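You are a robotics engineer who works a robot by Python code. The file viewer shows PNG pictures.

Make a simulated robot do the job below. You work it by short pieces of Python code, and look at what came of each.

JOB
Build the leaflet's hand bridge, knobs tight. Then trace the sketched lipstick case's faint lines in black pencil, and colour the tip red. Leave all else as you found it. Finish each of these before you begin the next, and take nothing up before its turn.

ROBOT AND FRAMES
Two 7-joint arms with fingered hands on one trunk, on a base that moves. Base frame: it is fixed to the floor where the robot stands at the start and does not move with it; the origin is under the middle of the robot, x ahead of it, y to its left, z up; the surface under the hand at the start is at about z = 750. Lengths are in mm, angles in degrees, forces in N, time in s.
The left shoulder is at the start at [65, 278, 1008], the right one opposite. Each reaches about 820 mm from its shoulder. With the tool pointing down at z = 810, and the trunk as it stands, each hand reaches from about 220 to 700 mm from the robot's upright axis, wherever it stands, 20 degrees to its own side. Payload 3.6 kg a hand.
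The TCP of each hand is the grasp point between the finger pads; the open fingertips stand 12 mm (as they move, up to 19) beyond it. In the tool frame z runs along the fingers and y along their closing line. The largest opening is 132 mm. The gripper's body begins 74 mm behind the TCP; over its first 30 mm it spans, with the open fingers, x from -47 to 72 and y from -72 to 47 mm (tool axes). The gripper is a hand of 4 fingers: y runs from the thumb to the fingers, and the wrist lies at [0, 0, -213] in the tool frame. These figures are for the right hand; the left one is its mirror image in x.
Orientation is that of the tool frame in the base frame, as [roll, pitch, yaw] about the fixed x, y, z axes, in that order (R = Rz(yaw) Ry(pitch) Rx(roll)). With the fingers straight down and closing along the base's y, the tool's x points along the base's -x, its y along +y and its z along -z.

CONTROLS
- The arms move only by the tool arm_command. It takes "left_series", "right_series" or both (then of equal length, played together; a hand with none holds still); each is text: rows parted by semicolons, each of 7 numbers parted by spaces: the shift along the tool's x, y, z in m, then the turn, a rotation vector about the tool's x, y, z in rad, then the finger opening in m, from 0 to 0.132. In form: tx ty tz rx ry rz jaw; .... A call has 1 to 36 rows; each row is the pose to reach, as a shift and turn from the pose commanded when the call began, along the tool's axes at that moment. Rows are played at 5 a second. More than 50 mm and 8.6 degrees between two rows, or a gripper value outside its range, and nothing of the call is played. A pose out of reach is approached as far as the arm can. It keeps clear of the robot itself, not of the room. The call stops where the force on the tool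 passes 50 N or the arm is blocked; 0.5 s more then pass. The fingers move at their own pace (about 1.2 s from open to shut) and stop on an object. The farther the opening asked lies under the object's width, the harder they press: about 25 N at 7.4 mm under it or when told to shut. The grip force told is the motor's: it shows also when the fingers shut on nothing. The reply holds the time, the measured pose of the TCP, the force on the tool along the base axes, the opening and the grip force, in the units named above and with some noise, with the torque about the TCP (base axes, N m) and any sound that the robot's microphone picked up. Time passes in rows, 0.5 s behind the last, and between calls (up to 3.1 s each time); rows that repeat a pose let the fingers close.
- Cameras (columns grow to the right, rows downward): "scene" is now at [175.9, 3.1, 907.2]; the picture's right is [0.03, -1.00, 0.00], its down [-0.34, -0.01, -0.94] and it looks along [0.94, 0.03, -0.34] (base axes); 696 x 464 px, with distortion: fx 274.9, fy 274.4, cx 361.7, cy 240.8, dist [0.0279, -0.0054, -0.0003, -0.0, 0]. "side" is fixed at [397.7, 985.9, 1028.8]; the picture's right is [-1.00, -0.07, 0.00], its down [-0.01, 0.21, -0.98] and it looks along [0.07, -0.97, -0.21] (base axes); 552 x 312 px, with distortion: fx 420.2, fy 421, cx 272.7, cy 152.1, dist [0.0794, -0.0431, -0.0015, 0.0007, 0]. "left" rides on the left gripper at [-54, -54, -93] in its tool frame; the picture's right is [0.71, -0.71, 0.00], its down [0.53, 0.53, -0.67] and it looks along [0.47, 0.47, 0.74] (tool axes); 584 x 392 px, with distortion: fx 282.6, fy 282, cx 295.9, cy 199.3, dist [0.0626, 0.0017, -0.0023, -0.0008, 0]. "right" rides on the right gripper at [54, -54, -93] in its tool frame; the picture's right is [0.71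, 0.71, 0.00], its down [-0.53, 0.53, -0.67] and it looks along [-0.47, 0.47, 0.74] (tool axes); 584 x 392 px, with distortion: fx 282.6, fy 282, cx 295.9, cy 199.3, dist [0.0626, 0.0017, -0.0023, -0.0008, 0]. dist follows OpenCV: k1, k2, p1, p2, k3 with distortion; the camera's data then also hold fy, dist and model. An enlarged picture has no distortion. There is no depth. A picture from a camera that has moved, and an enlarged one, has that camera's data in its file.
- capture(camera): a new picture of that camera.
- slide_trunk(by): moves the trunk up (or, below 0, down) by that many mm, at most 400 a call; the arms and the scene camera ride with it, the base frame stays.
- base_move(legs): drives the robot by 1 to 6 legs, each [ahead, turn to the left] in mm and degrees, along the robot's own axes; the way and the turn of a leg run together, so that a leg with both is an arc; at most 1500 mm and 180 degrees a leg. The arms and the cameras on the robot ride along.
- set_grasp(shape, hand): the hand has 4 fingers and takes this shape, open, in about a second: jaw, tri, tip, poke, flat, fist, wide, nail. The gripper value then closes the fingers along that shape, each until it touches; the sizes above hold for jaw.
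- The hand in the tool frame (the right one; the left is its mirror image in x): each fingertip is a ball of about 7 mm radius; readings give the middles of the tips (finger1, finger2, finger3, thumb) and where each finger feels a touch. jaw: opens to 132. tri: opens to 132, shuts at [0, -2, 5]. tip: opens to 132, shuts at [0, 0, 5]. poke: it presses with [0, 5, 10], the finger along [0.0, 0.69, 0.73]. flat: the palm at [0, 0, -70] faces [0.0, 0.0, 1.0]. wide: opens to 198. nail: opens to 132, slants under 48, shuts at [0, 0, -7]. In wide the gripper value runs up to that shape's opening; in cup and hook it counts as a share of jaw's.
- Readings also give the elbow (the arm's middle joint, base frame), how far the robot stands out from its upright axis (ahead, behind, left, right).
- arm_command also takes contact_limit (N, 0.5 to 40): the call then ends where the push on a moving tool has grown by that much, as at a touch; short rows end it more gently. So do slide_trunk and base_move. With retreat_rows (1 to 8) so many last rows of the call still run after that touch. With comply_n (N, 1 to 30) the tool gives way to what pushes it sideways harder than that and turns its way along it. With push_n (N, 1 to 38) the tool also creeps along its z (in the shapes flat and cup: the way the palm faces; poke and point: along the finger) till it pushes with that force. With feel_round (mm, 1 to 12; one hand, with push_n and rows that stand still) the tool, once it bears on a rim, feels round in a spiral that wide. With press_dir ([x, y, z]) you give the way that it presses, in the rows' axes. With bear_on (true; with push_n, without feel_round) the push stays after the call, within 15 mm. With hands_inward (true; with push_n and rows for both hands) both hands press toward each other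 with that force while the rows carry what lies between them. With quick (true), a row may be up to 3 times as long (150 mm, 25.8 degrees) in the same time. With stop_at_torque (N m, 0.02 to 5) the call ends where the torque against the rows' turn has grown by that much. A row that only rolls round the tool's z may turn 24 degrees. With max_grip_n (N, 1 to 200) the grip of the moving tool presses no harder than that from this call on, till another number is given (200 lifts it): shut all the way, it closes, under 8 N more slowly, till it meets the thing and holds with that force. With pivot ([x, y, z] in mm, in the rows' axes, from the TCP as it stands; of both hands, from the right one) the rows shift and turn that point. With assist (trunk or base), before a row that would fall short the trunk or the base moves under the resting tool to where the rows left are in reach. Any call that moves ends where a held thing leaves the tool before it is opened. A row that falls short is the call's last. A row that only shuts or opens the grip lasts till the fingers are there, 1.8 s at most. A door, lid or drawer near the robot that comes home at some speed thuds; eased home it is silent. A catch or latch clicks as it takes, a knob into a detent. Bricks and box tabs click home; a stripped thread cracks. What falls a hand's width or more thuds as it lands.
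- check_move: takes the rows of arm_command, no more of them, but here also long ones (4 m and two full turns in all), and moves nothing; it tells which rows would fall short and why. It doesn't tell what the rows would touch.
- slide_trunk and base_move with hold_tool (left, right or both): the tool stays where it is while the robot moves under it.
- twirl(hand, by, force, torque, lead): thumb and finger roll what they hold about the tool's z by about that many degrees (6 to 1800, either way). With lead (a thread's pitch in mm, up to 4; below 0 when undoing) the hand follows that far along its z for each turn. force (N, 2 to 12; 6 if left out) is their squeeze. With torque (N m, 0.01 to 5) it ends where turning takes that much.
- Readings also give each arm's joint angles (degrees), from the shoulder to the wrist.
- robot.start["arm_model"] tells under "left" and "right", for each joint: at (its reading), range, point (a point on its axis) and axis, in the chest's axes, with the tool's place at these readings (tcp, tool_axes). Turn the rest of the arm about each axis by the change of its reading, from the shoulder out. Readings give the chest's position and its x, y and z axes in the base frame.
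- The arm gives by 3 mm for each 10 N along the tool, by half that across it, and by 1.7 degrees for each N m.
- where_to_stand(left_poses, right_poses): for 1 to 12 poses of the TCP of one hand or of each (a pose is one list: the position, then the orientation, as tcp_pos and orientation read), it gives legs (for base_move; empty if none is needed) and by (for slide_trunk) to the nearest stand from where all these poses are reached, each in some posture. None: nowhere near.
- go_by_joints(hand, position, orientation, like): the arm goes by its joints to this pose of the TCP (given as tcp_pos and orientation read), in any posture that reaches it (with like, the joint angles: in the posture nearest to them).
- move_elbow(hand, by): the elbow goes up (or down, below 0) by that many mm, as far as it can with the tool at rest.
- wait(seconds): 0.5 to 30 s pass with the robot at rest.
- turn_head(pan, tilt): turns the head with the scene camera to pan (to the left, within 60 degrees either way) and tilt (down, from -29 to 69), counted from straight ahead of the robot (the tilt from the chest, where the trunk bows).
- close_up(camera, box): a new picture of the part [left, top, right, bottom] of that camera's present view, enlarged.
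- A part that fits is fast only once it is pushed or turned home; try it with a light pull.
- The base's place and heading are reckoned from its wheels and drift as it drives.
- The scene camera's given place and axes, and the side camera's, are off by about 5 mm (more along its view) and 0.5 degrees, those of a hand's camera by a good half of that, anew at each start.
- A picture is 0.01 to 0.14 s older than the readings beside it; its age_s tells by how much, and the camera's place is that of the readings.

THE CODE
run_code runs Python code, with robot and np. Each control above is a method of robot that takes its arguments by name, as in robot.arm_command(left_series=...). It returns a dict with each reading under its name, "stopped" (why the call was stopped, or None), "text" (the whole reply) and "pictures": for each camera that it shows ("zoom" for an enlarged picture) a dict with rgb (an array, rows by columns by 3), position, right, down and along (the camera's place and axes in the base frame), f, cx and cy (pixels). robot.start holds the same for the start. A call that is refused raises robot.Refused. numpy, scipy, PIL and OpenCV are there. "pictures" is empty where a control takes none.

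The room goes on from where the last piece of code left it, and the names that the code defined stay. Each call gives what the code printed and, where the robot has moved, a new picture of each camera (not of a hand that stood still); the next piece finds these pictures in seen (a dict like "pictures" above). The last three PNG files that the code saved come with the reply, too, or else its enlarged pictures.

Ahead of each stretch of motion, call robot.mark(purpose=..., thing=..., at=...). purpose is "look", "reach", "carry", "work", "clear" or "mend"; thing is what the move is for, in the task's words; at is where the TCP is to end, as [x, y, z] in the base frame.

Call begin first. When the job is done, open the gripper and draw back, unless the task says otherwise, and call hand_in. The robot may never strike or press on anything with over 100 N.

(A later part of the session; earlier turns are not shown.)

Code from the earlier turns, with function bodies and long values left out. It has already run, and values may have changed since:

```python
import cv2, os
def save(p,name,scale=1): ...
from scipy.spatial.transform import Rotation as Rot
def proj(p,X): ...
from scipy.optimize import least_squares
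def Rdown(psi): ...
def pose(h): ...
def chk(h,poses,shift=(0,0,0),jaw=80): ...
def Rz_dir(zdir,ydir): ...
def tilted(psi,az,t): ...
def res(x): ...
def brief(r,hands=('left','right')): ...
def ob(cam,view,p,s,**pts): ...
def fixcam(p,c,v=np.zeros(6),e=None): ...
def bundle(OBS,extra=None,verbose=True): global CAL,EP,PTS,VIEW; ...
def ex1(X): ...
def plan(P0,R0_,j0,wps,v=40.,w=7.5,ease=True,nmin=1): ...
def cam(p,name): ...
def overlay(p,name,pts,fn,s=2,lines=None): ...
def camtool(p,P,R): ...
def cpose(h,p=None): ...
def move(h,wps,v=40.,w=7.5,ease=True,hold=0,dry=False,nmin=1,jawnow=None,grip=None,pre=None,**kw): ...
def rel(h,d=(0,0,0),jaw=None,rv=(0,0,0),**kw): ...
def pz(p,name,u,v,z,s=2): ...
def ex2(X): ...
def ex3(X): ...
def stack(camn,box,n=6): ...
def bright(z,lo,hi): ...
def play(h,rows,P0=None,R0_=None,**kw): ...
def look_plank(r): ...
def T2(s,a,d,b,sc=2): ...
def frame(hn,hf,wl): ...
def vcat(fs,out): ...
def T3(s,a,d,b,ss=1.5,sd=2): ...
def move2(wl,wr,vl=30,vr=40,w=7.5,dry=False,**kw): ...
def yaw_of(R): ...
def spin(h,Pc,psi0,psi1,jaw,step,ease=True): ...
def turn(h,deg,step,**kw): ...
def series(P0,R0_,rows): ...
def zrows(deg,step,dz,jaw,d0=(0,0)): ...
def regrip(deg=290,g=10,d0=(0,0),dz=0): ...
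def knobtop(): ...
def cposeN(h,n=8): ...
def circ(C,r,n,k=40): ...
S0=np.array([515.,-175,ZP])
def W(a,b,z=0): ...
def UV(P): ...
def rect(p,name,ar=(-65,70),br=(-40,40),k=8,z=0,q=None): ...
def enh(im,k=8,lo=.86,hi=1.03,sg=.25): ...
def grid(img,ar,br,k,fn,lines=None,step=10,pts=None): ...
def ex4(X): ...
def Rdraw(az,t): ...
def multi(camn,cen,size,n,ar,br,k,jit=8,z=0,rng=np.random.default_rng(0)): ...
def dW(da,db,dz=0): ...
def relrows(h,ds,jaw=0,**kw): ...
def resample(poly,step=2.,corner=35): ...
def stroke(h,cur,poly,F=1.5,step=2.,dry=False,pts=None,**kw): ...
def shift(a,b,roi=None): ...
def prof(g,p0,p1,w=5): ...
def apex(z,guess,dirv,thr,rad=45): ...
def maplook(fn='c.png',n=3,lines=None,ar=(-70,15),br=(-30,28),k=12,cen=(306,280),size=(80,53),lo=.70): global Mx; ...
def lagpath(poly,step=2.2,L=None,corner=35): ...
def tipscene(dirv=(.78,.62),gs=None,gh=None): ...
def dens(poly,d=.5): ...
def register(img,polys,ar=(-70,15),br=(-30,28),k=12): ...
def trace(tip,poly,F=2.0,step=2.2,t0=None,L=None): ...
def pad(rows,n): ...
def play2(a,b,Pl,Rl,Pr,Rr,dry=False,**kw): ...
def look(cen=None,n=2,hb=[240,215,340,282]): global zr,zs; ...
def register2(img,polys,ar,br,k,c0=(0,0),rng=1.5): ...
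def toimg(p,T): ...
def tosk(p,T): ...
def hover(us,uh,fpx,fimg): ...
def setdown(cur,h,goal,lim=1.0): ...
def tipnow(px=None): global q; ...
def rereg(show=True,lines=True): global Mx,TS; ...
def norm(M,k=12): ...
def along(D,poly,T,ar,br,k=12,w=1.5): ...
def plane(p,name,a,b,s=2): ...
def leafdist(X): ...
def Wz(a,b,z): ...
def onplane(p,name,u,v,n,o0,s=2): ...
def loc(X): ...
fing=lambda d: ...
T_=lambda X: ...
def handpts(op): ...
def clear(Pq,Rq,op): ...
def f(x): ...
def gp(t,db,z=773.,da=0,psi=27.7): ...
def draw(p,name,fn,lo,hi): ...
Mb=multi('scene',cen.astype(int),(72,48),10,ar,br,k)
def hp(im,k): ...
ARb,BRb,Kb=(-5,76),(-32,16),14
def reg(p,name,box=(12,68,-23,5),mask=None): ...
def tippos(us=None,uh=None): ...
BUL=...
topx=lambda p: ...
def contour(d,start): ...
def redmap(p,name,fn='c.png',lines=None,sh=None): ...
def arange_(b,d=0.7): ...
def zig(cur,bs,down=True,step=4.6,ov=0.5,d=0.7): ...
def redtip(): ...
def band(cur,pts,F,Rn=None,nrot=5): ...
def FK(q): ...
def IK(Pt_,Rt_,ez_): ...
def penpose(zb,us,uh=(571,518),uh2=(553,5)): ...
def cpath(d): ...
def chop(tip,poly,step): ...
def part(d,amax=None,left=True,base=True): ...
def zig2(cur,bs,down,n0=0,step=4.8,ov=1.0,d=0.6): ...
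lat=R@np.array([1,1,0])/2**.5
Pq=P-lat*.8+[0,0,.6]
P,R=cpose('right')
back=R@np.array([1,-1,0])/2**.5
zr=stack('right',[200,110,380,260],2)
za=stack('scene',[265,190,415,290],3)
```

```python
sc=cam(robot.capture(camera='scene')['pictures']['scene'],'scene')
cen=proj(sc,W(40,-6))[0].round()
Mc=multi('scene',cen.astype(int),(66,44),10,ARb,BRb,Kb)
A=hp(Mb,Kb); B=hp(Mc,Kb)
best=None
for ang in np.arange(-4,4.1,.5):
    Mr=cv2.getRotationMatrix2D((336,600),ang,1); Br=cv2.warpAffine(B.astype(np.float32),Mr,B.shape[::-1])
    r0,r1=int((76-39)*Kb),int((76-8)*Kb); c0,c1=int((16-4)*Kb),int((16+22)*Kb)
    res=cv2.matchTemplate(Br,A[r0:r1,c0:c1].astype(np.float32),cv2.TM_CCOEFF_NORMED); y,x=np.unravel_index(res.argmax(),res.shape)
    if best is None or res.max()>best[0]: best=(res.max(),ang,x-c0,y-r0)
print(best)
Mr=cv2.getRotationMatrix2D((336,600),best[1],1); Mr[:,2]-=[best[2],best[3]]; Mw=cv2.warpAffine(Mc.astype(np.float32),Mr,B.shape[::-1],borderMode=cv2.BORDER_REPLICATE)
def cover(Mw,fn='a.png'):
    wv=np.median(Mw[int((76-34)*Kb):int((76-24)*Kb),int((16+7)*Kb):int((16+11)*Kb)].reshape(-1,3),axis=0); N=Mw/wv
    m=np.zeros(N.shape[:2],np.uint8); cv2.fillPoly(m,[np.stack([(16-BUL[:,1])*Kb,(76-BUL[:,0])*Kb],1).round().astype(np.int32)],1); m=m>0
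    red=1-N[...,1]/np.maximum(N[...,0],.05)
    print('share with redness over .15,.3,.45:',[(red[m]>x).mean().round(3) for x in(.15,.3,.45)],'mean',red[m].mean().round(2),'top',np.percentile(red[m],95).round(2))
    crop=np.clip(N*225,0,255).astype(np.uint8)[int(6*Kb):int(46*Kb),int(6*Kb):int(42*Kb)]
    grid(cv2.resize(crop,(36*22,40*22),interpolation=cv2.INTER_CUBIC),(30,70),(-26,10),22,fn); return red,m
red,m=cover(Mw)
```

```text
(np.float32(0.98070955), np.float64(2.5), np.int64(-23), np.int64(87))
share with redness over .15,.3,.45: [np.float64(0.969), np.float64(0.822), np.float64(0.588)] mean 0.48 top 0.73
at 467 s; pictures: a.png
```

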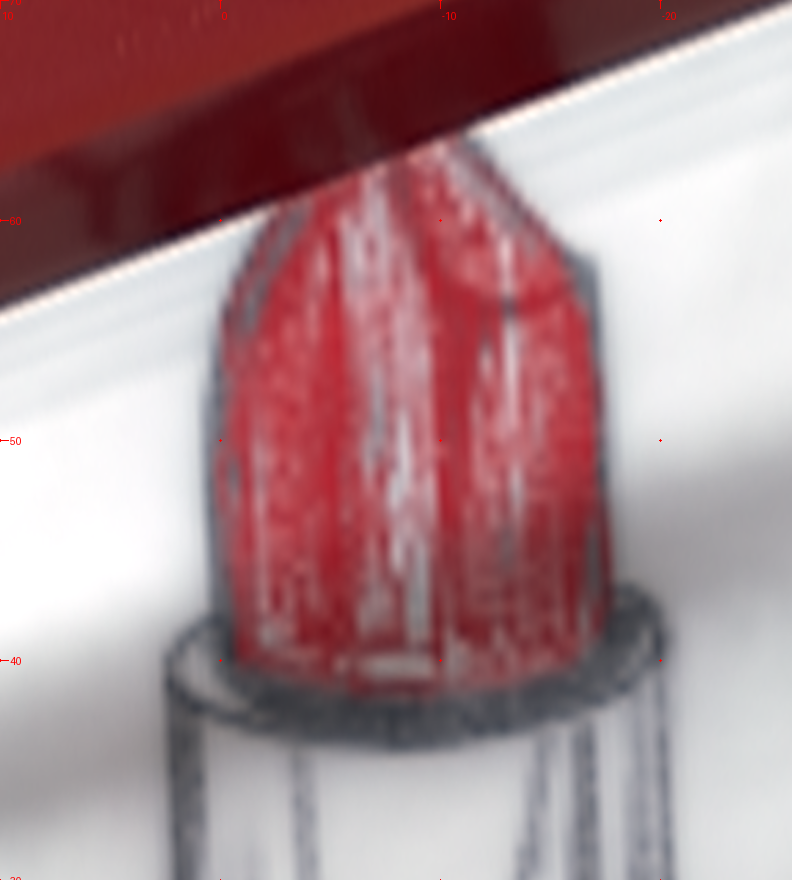

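```python
P,R=cpose('right')
n,o=plane(zr,'right',(563,5),(574,682))
for u in [(42,538),(400,448),(680,378),(1026,287)]:
    x=R.T@(onplane(za,'scene',*u,n,o)-P); print('along',round((x[0]-x[1])/2**.5,1),'lat',round((x[0]+x[1])/2**.5,1),'z',round(x[2],1))
for z_ in (9,10,11): print(R.T@(onplane(zr,'right',574,682,R[:,2],P+R[:,2]*z_)-P))
zc2=stack('scene',[520,140,640,240],2); save(bright(zc2,0,170),'a.png',2)
zt2=stack('scene',[400,165,560,245],2); save(bright(zt2,0,170),'b.png',2)
```

```text
along 112.4 lat -0.9 z 10.4
along 63.7 lat -0.9 z 9.8
along 20.0 lat -1.0 z 9.4
along -42.8 lat -1.0 z 8.0
[-33.28  31.77   9.  ]
[-34.16  32.59  10.  ]
[-35.03  33.4   11.  ]
at 467 s; pictures: a.png, b.png
```

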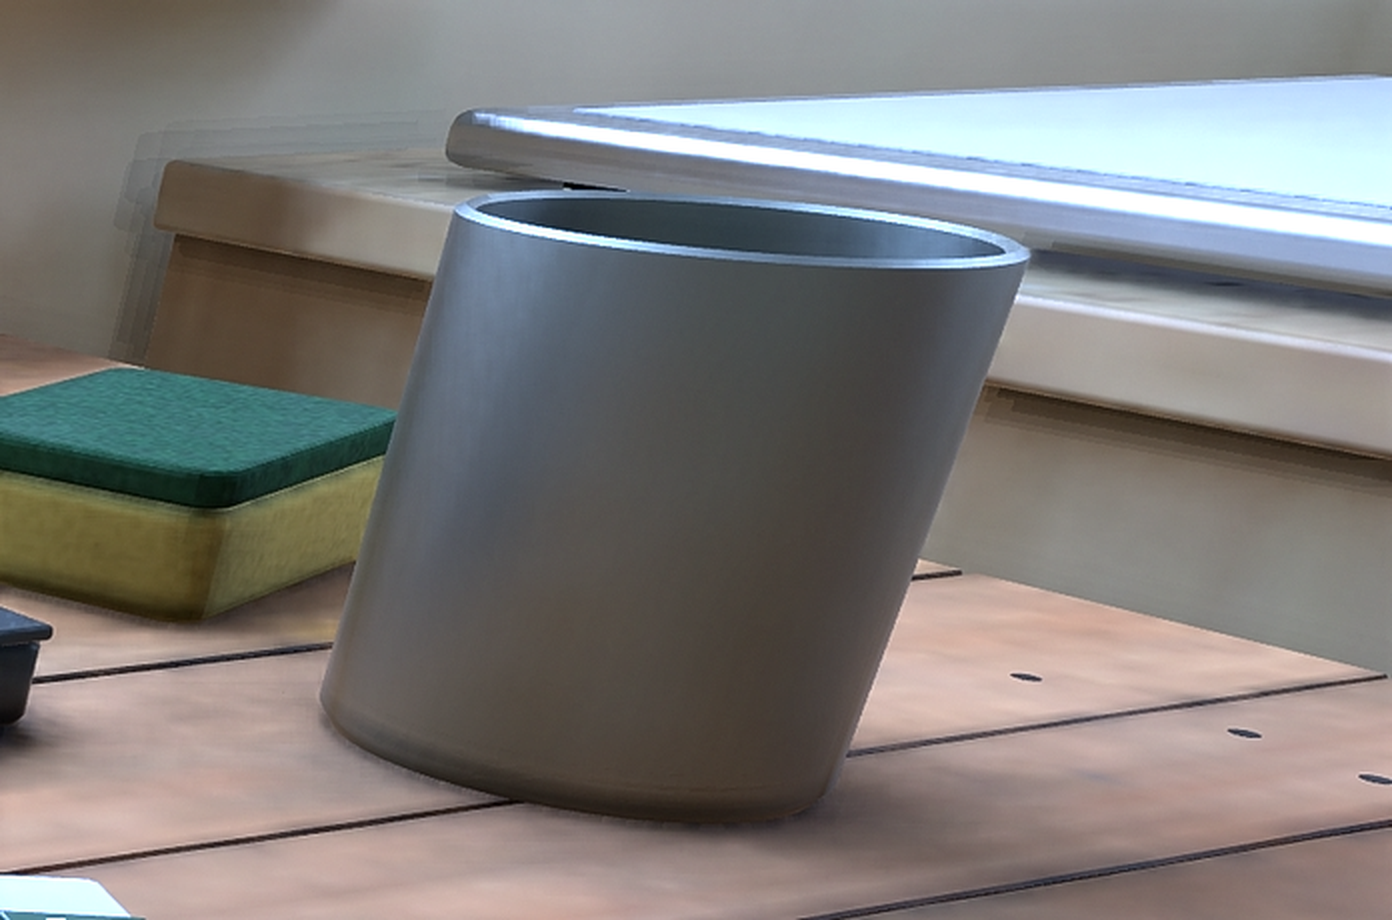

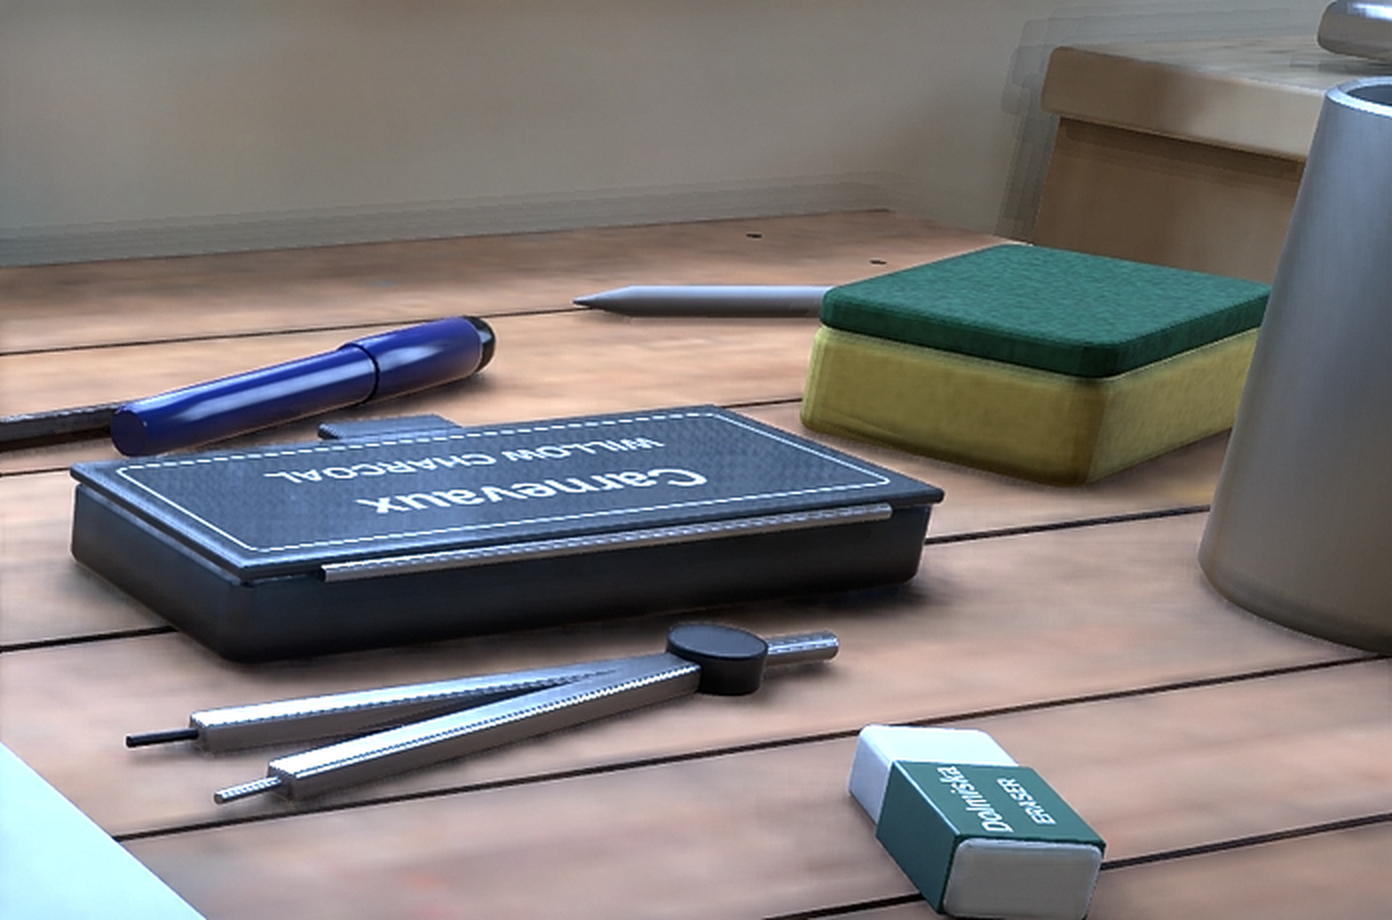

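```python
B=np.array([UV(pz(zc2,'scene',*u,751.5)) for u in [(326,722),(380,760),(460,788),(570,812),(690,822),(790,814)]])
Tn=[(321,695),(392,430),(455,212),(845,760),(935,510),(1030,262)]
cc=cam(zc2,'scene')
def f(x):
    r_=list(np.linalg.norm(B-x[:2],axis=1)-(x[2]-2))
    for u in Tn:
        a=UV(pz(zc2,'scene',*u,751.5)); o=UV(np.array(cc['position'])); d=(a-o)/np.linalg.norm(a-o)
        r_.append(3*(abs(np.cross(np.append(d,0),np.append(x[:2]-o,0))[2])-x[2]))
    return r_+[5*(x[2]-37.7)]
s=least_squares(f,[11,-420,38]); print(s.x,np.round(s.fun,1)); CUP=s.x[:2]; print(W(*CUP))
for u in [(712,405),(942,490),(75,465),(245,568)]: print(UV(pz(zt2,'scene',*u,769.7)).round(1))
def cupgap(J):
    C=W(*CUP); out=[]
    for A_,B_ in [(J[3],J[5])]:
        pts=np.linspace(A_,B_,40); d=np.stack([np.linalg.norm(pts[:,:2]-C[:2],axis=1)-38,pts[:,2]-841],1)
        out.append(np.linalg.norm(np.maximum(d,0),axis=1).min())
    return round(out[0])
for t_,q in [(393,[41.1,68.0,-48.5,102.2,146.3,-48.4,47.3]),(400,[39.5,67.5,-46.3,102.2,144.8,-49.3,48.3]),(408,[29.3,66.8,-38.9,106.1,147.7,-41.2,45.5]),(422,[27.0,65.4,-35.4,105.7,144.7,-43.2,47.7]),(445,[27.3,62.4,-34.3,105.7,139.9,-42.9,51.6]),(452,[26.0,60.6,-33.5,104.2,137.9,-44.4,51.2])]:
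    print(t_,cupgap(FK(np.array(q))[2]))
tipT=np.array([-28.,27.,4.])
for az in(-100,-110,-120):
  for T in(76,79):
    Rq=Rdraw(az,T); Pq=W(58,-8)-Rq@tipT
    for ez_ in(880,910):
        q,J=IK(Pq,Rq,ez_); print(az,T,ez_,q,J[3].round(),UV(J[5]).round(),J[5][2].round(),cupgap(J))
```

```text
[  19.5  -422.06   37.58] [ 0.6  0.5  0.4  0.3 -0.9 -0.4 -0.6  0.4 -0.7  0.  -0.8  0.5 -0.6]
[ 391.43 -579.04  752.  ]
[ 120.6 -342. ]
[  58.4 -342. ]
[ 119.9 -194.3]
[  57.2 -194. ]
393 73
400 70
408 60
422 58
445 61
452 62
-100 76 880 [ 31.  63. -36. 102. 141. -45.  52.] [ 283. -541.  880.] [  92. -206.] 842.0 56
-100 76 910 [ 37.  68. -46. 102. 152. -41.  43.] [ 294. -549.  910.] [  92. -206.] 842.0 64
-100 79 880 [ 31.  64. -38. 100. 147. -45.  46.] [ 282. -542.  880.] [  93. -210.] 832.0 54
-100 79 910 [ 37.  69. -48. 101. 159. -42.  37.] [ 294. -549.  910.] [  93. -210.] 832.0 60
-110 76 880 [ 26.  65. -34. 110. 135. -32.  58.] [ 260. -551.  880.] [  58. -209.] 842.0 64
-110 76 910 [ 31.  71. -44. 110. 149. -27.  47.] [ 273. -558.  910.] [  58. -209.] 842.0 68
-110 79 880 [ 25.  66. -35. 109. 144. -31.  49.] [ 259. -552.  880.] [  58. -213.] 832.0 62
-110 79 910 [ 31.  71. -46. 109. 159. -28.  37.] [ 272. -559.  910.] [  58. -213.] 832.0 64
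-120 76 880 [ 21.  67. -33. 117. 121. -18.  74.] [ 244. -557.  880.] [  23. -206.] 842.0 77
-120 76 910 [ 28.  72. -43. 117. 141. -13.  56.] [ 257. -564.  910.] [  23. -206.] 842.0 77
-120 79 880 [ 21.  67. -35. 116. 136. -17.  58.] [ 241. -557.  880.] [  22. -210.] 832.0 75
-120 79 910 [ 27.  72. -45. 116. 163. -13.  33.] [ 256. -565.  910.] [  22. -210.] 832.0 74
at 467 s; pictures: none, as the robot has not moved
```

```python
P,R=cpose('right'); Rq=Rdown(27.5)
Pe=Wz(105.5,-362,788)
wps=[(P+dW(2,-4,24),R,0),(Wz(98,-300,802),Rq,0),(Pe,Rq,0)]
robot.mark(purpose='mend',thing='red pencil',at=Pe.round().tolist())
r=move('right',wps,v=28,w=5); print(r['right_elbow'])
zs=stack('scene',[443,145,559,223],2); save(bright(zs,0,170),'a.png',2)
zr=stack('right',[100,60,490,320],2); save(bright(zr,0,200),'b.png',2)
```

```text
t=470.2 stopped=None
right pos [494.1, -552.1, 787.1] ori [-179.6, 0.3, 27.0] F [0.3, 0.4, 0.3] M [-0.02, 0.01, 0.0] w 5.1 gf 7.0
  cam pose [ 494.19 -553.01  788.26] [-179.71, 0.35, 27.13] | tips [[10.4, 0.1, 5.4], [0.7, 8.8, 4.4], [-9.1, -0.3, 5.1], [0.1, -7.9, 4.2]] {'right_touch': [[8.6, -2.8, 10.3], [-2.8, 6.5, 9.4], [-7.1, 2.7, 9.7], [2.2, -4.8, 7.5]]}
[216.9, -581.3, 1088.5]
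at 471 s; pictures: scene, right, side, a.png, b.png
```

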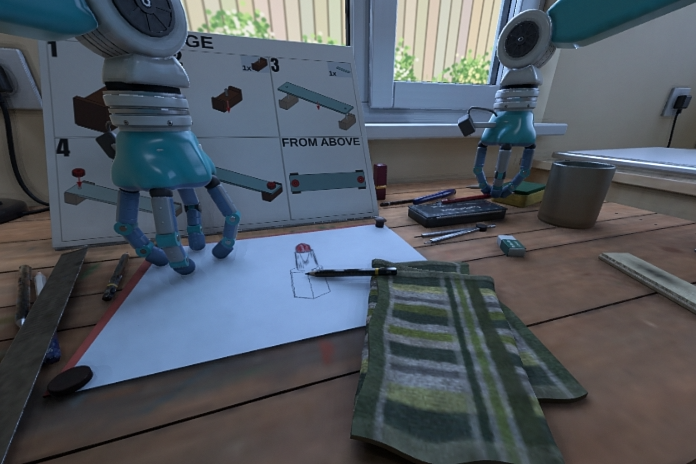

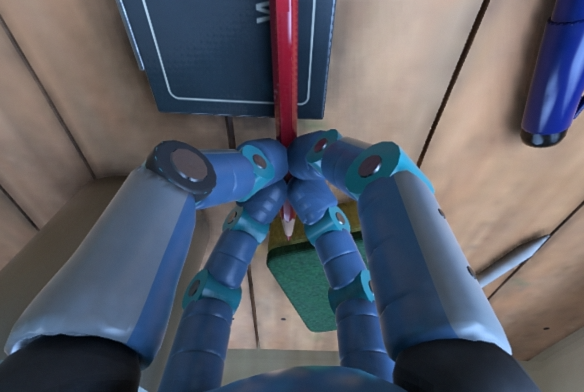

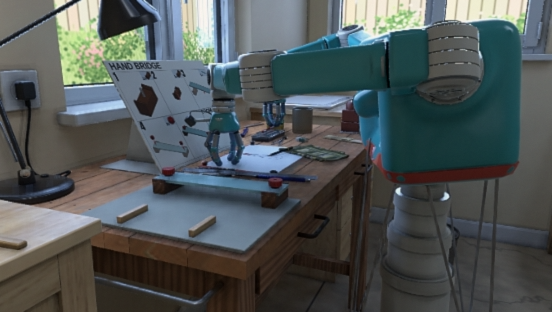

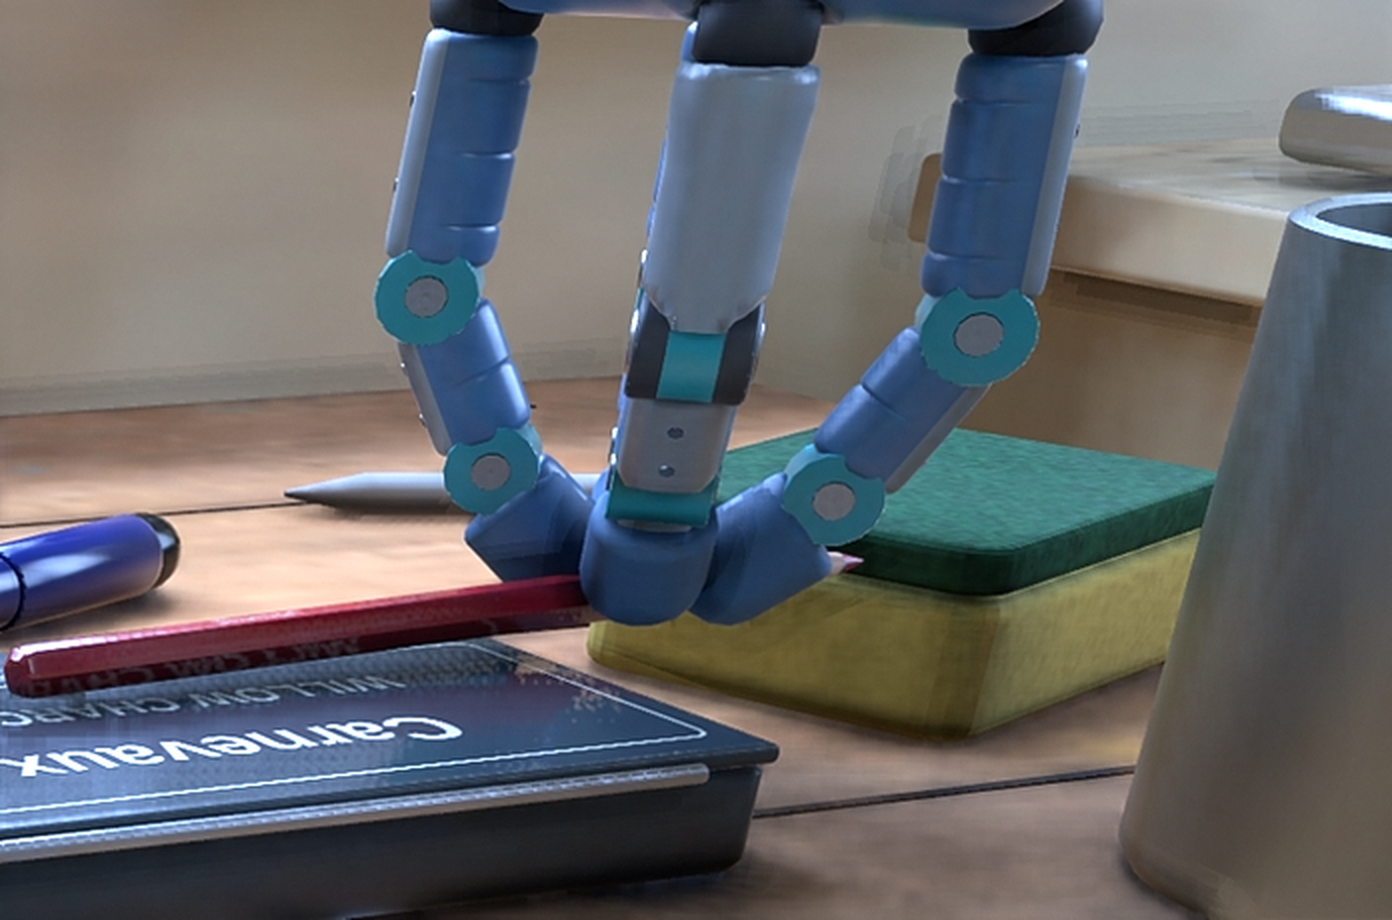

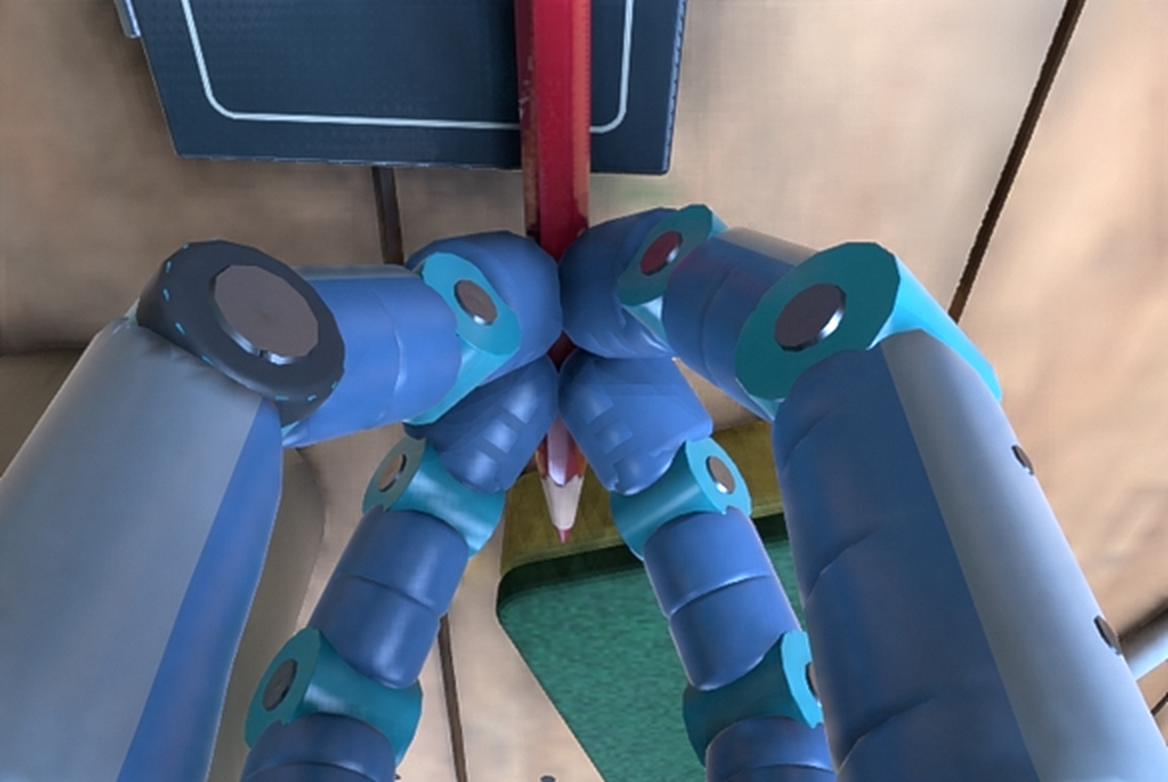

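```python
P,R=cposeN('right',3) if False else cpose('right')
ch=cam(zr,'right'); Pz=np.array(ch['position'])
for nm,u,z_ in [('tin corner',(667,174),769.7),('tin edge',(177,156),769.7),('sp edge',(530,584),783),('sp edge2',(770,538),783),('tip',(563,543),P[2]-9.3),('pen',(552,5),P[2]-10.3)]:
    print(nm,UV(pz(zr,'right',*u,z_)).round(1))
Pc_,Rc_=cpose('right',zr) if False else (P,R); print(UV(P),P[2])
n,o=plane(zr,'right',(552,5),(563,543))
for u in [(8,670),(300,632),(540,602),(862,562)]:
    X=onplane(zs,'scene',*u,n,o); print(UV(X).round(1),X[2].round(1))
```

```text
tin corner [ 120.  -345.5]
tin edge [  56.4 -345.8]
sp edge [ 102.5 -415.7]
sp edge2 [ 141.6 -401.4]
tip [ 108. -409.]
pen [ 105.1 -322.9]
[ 107.61 -362.88] 788.4738086763659
[ 102.5 -246.3] 776.3
[ 104.2 -296.6] 777.4
[ 105.7 -340.7] 778.2
[ 107.8 -403.9] 779.4
at 474 s; pictures: none, as the robot has not moved
```

```python
R0q=R
def gp(t,a,b,z,psi=27.5):
    Rq=tilted(psi,-17.5,t); return Wz(a,b,z)-Rq@[0,0,5.2],Rq
a0,b0=UV(P)
rows=[(P+[0,0,-1.6],R,0),(P+[0,0,-2.6],R,0),(P+[0,0,-2.6],R,23),(*gp(3,a0-.4,b0-3.5,780),23),(*gp(7,a0-.6,b0-6.8,777),23),(*gp(11,a0-.6,b0-7.7,774.6),23),(*gp(13,a0-.6,b0-7.7,773.85),23)]
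def clear(Pq,Rq,op):
    X=Pq+handpts(op)@Rq.T; U=np.array([UV(x) for x in X]); z=X[:,2]
    box=lambda d:np.linalg.norm(np.maximum(d,0),axis=1)+np.minimum(d.max(1),0)
    tin=box(np.stack([np.maximum(56-U[:,0],U[:,0]-120),-345.6-U[:,1],z-769.7],1)).min()
    e=np.array([39.1,14.3]);e/=np.linalg.norm(e);nn=np.array([-e[1],e[0]]);Q=U-[102.5,-414]
    sp=box(np.stack([Q@nn,-8-Q@e,z-783],1)).min()
    cup=box(np.stack([np.linalg.norm(U-CUP,axis=1)-38,z-841],1)).min()
    return [round(float(x),1) for x in(tin,sp,cup)]
print([clear(*q) for q in rows])
robot.mark(purpose='mend',thing='red pencil',at=rows[-1][0].round().tolist())
r=play('right',rows,P,R,contact_limit=4)
P,R=cpose('right')
zs=stack('scene',[443,145,559,223],3); save(bright(zs,0,170),'a.png',2)
zr=stack('right',[100,60,490,320],3); save(bright(zr,0,200),'b.png',2)
```

```text
[[10.2, 20.5, 24.1], [9.3, 20.0, 24.0], [5.1, 13.8, 19.8], [7.0, 11.9, 15.8], [4.9, 8.5, 11.2], [4.1, 7.5, 5.9], [2.8, 7.6, 3.9]]
t=477.1 stopped=None
right pos [489.2, -559.1, 778.0] ori [171.0, -9.3, 28.3] F [-0.7, -0.7, -0.9] M [0.01, -0.02, -0.03] w 21.9 gf 0.0
  cam pose [ 488.71 -557.85  777.48] [171.08, -9.37, 28.25] | tips [[18.2, 0.0, 5.8], [0.4, 18.0, 6.3], [-17.7, 0.7, 5.7], [0.3, -18.0, 4.4]] {}
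at 478 s; pictures: scene, right, side, a.png, b.png
```

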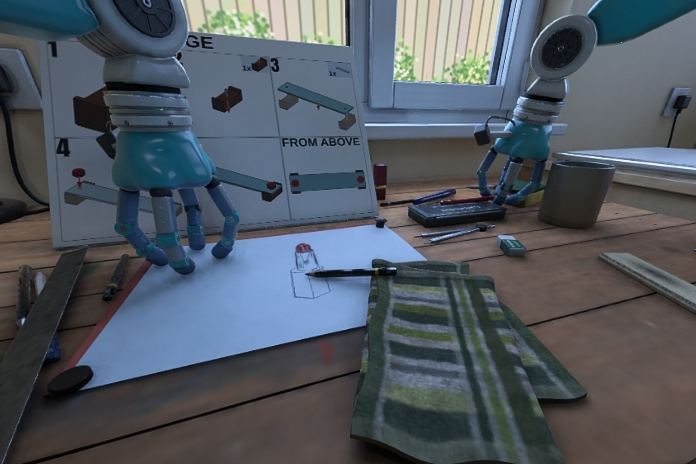

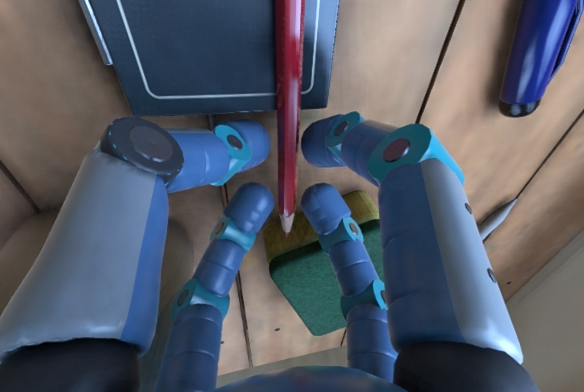

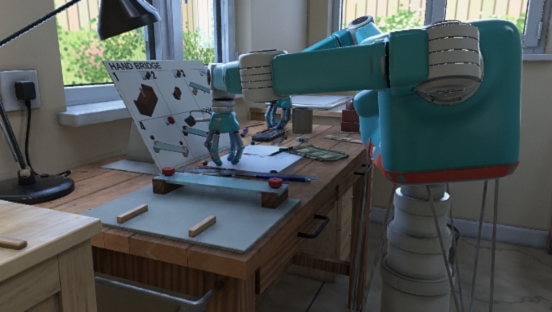

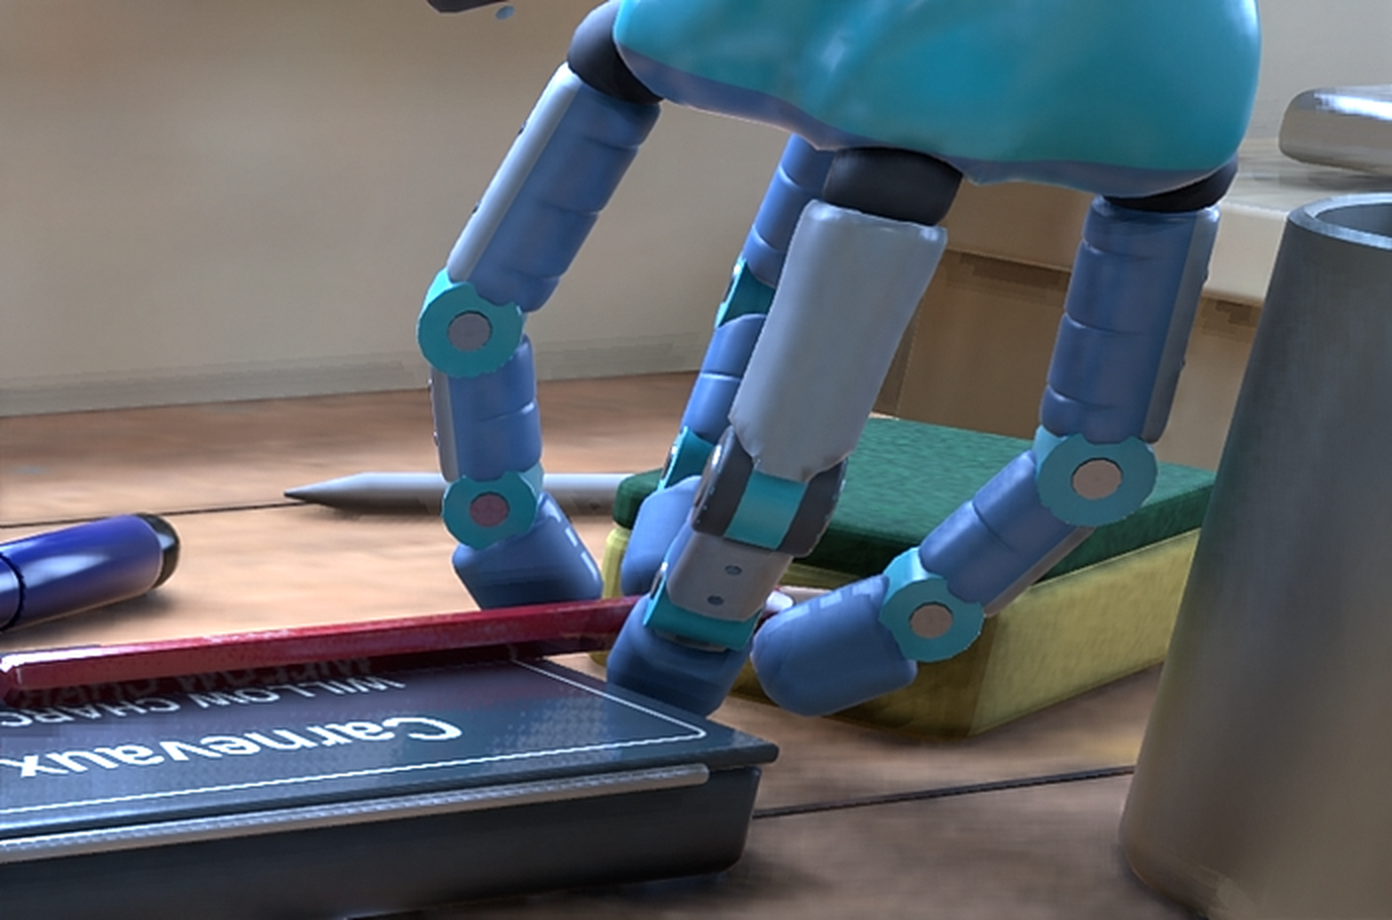

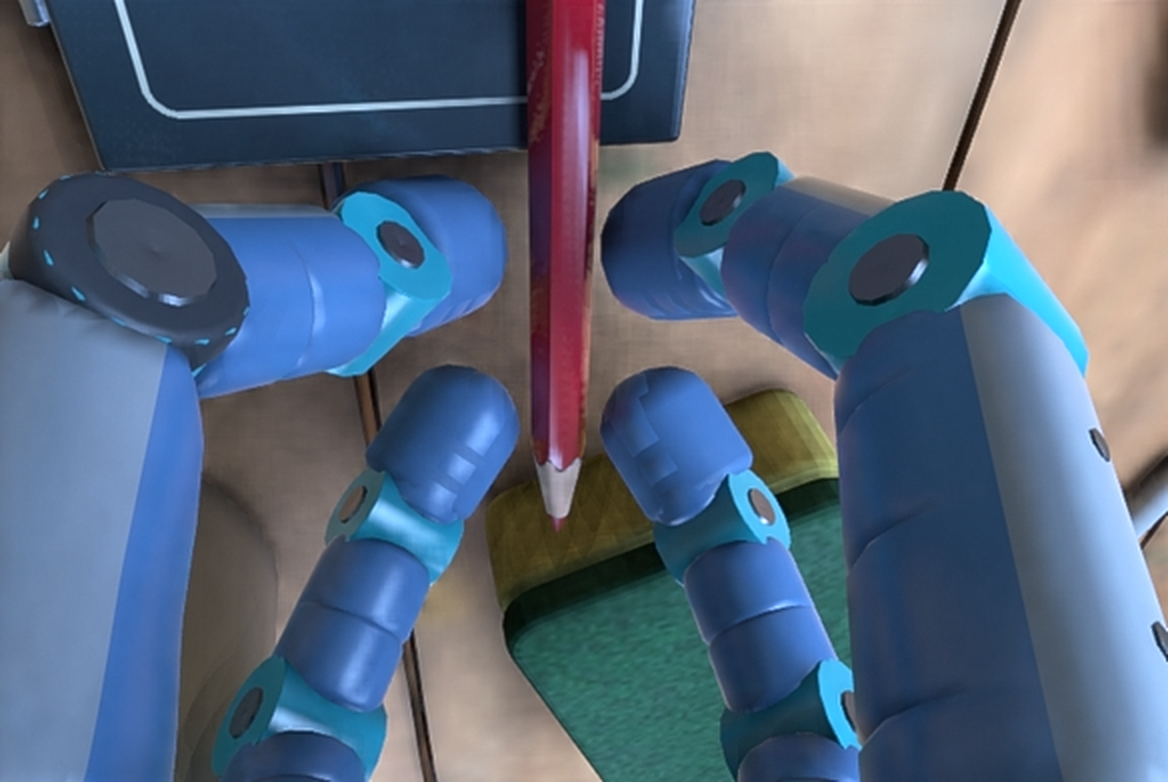

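```python
P,R=cpose('right')
zax=P[2]-2.8
q1=T_(pz(zr,'right',565,5,zax)); q2=T_(pz(zr,'right',557,530,zax)); print(q1,q2)
for q in(q1,q2): print('along',round((q[0]-q[1])/2**.5,1),'lat',round((q[0]+q[1])/2**.5,1))
Rn=Rot.from_euler('z',-2.0,degrees=True).as_matrix()@R
Pq=P+[0,0,1.3]+R@np.array([1,1,0])/2**.5*0.5
robot.mark(purpose='mend',thing='red pencil',at=Pq.round().tolist())
r=play('right',[(Pq,Rn,23),(Pq,Rn,23),(Pq,Rn,0),(Pq,Rn,0)],P,R,max_grip_n=7)
zs=stack('scene',[443,145,559,223],3); save(bright(zs,0,170),'a.png',2)
zr=stack('right',[200,110,380,260],3); save(bright(zr,0,200),'b.png',2)
```

```text
[ 29.9 -29.4   3.3] [-25.7  23.3   2.2]
along 41.9 lat 0.4
along -34.6 lat -1.7
t=482.7 stopped=None
right pos [490.1, -559.0, 780.0] ori [170.7, -9.5, 26.6] F [-0.4, 0.1, 0.4] M [0.0, -0.01, 0.0] w 10.4 gf 7.0
  cam pose [ 489.31 -559.36  778.3 ] [170.54, -9.52, 26.51] | tips [[10.6, -0.3, 5.5], [0.7, 11.7, 4.4], [-11.5, 0.2, 4.6], [0.1, -11.7, 5.1]] {'right_touch': [[8.7, -2.6, 4.8], [-2.8, 7.8, 5.0], [-8.7, 2.9, 5.2], [3.3, -8.7, 5.0]]}
at 483 s; pictures: scene, right, side, a.png, b.png
```

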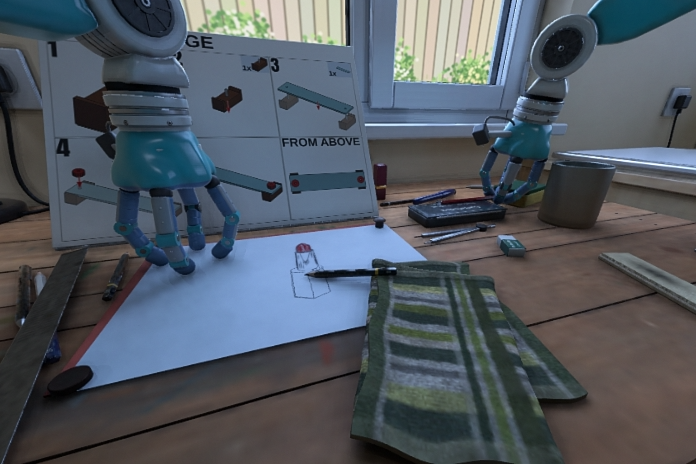

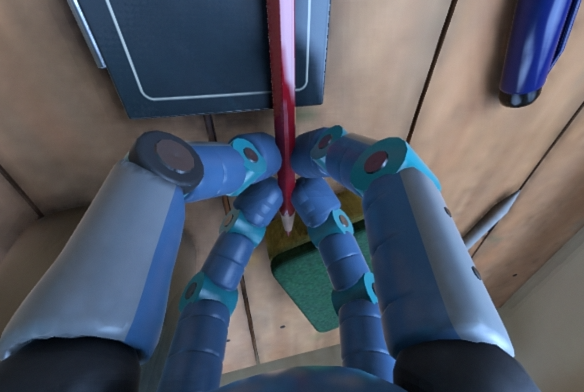

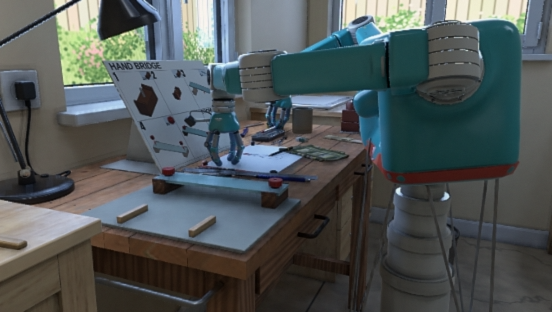

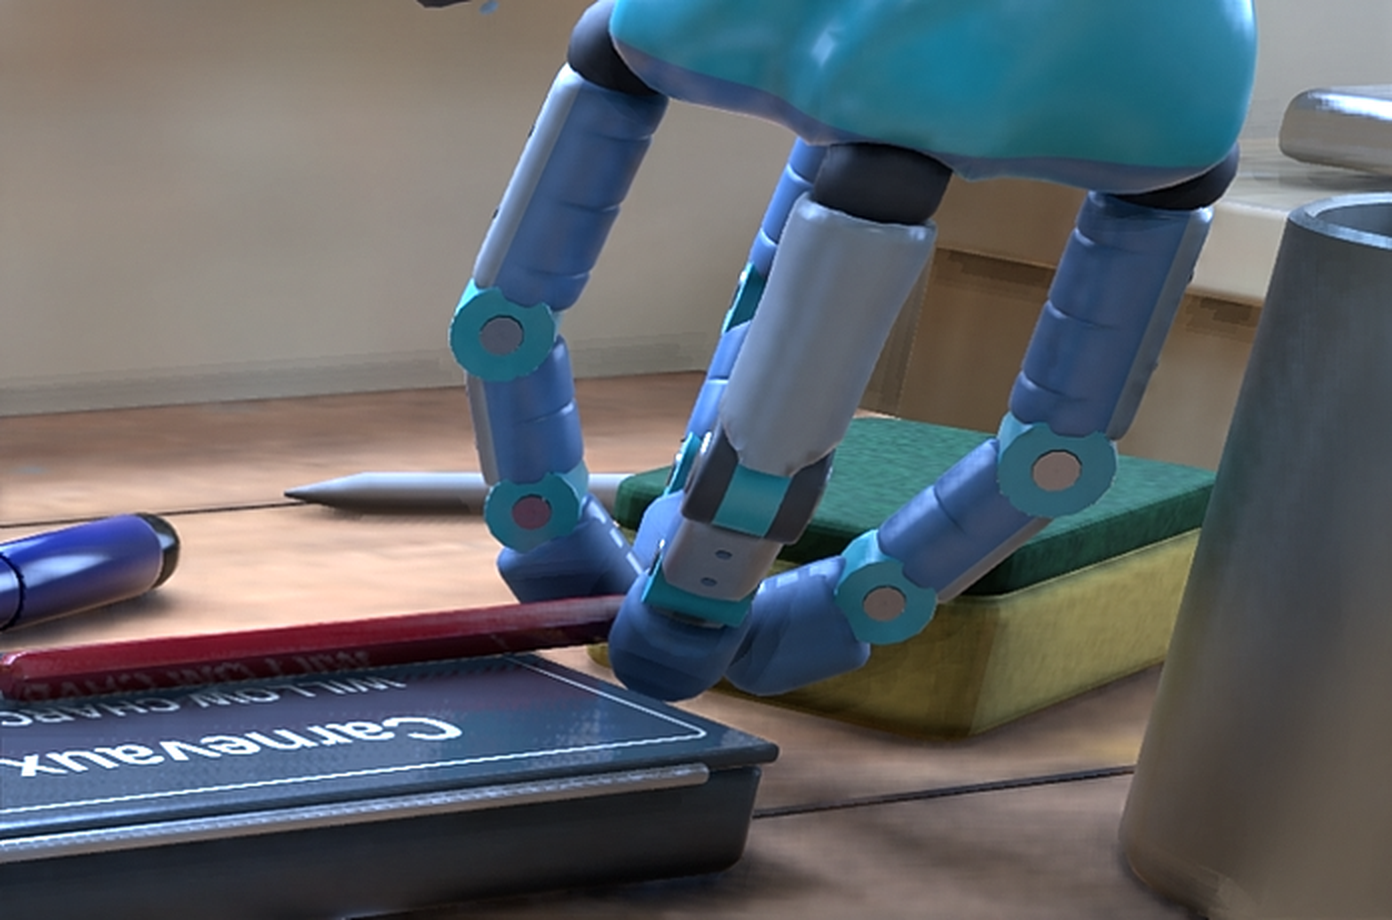

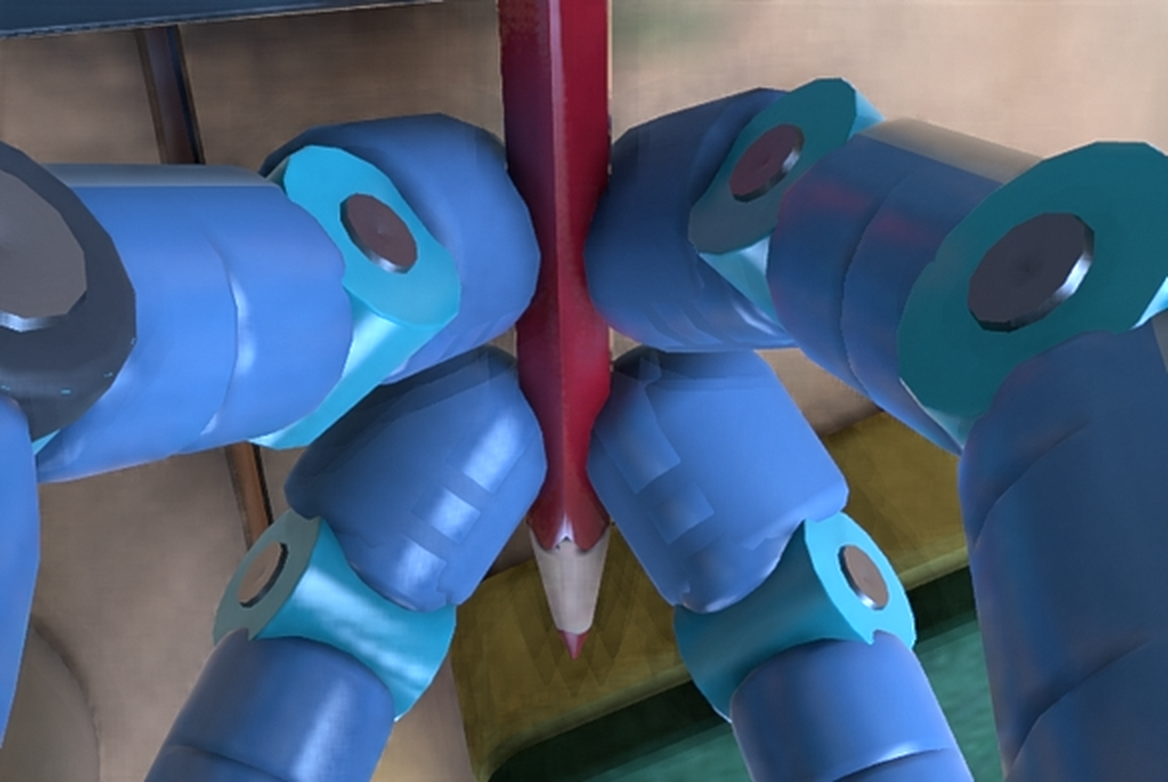

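```python
P,R=cpose('right')
robot.mark(purpose='carry',thing='red pencil',at=(P+[0,0,7]).round().tolist())
r=play('right',[(P+[0,0,1],R,0),(P+[0,0,3],R,0),(P+dW(0.5,1.5,7),R,0)],P,R,max_grip_n=24)
P,R=cpose('right')
zs=stack('scene',[443,145,559,223],2); save(bright(zs,0,170),'a.png',2)
zr=stack('right',[200,110,380,260],2); save(bright(zr,0,200),'b.png',2)
sc=cam(robot.capture(camera='scene')['pictures']['scene'],'scene')
cen=proj(sc,W(26,-6))[0].round()
Mb_old=Mb.copy(); Mb=multi('scene',cen.astype(int),(72,48),10,ARb,BRb,Kb)
A=hp(Mb_old,Kb); B=hp(Mb,Kb); best=None
for ang in np.arange(-1,5.1,.25):
    Mr=cv2.getRotationMatrix2D((336,600),ang,1); Br=cv2.warpAffine(B.astype(np.float32),Mr,B.shape[::-1])
    r0,r1=int((76-39)*Kb),int((76-8)*Kb); c0,c1=int((16-4)*Kb),int((16+22)*Kb)
    res=cv2.matchTemplate(Br,A[r0:r1,c0:c1].astype(np.float32),cv2.TM_CCOEFF_NORMED); y,x=np.unravel_index(res.argmax(),res.shape)
    if best is None or res.max()>best[0]: best=(res.max(),ang,x-c0,y-r0)
print(best)
Mr=cv2.getRotationMatrix2D((336,600),best[1],1); Mr[:,2]-=[best[2],best[3]]; Mi=cv2.invertAffineTransform(Mr)
def o2n(p):
    p=np.atleast_2d(np.array(p,float)); px=np.stack([(16-p[:,1])*Kb,(76-p[:,0])*Kb,np.ones(len(p))],1)@Mi.T
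    return np.stack([76-px[:,1]/Kb,16-px[:,0]/Kb],1)
BUL2=o2n(BUL); print(o2n([(40,-8),(62,-8)]))
wv=np.percentile(Mb.reshape(-1,3),70,axis=0); im=np.clip(Mb/wv*225,0,255).astype(np.uint8)[int(12*Kb):int(52*Kb),int(6*Kb):int(42*Kb)]
grid(cv2.resize(im,(36*22,40*22),interpolation=cv2.INTER_CUBIC),(24,64),(-26,10),22,'c.png',lines=[np.vstack([BUL2,BUL2[:1]])],step=5)
```

```text
t=484.0 stopped=None
right pos [491.5, -556.7, 786.1] ori [170.7, -9.5, 26.6] F [-0.4, 0.8, 0.5] M [-0.01, -0.03, -0.01] w 11.2 gf 24.7
  cam pose [ 489.71 -557.81  785.53] [170.46, -9.47, 26.61] | tips [[10.4, 0.1, 3.7], [-0.2, 9.5, 4.8], [-9.8, 0.2, 3.9], [-0.3, -9.9, 4.0]] {'right_touch': [[8.1, -2.1, 4.2], [-2.0, 7.0, 3.8], [-7.1, 2.4, 4.5], [1.7, -6.8, 4.0]]}
(np.float32(0.98505265), np.float64(2.5), np.int64(-7), np.int64(96))
[[33.16 -7.5 ]
 [55.14 -8.46]]
at 484 s; pictures: scene, right, side, a.png, b.png, c.png
```

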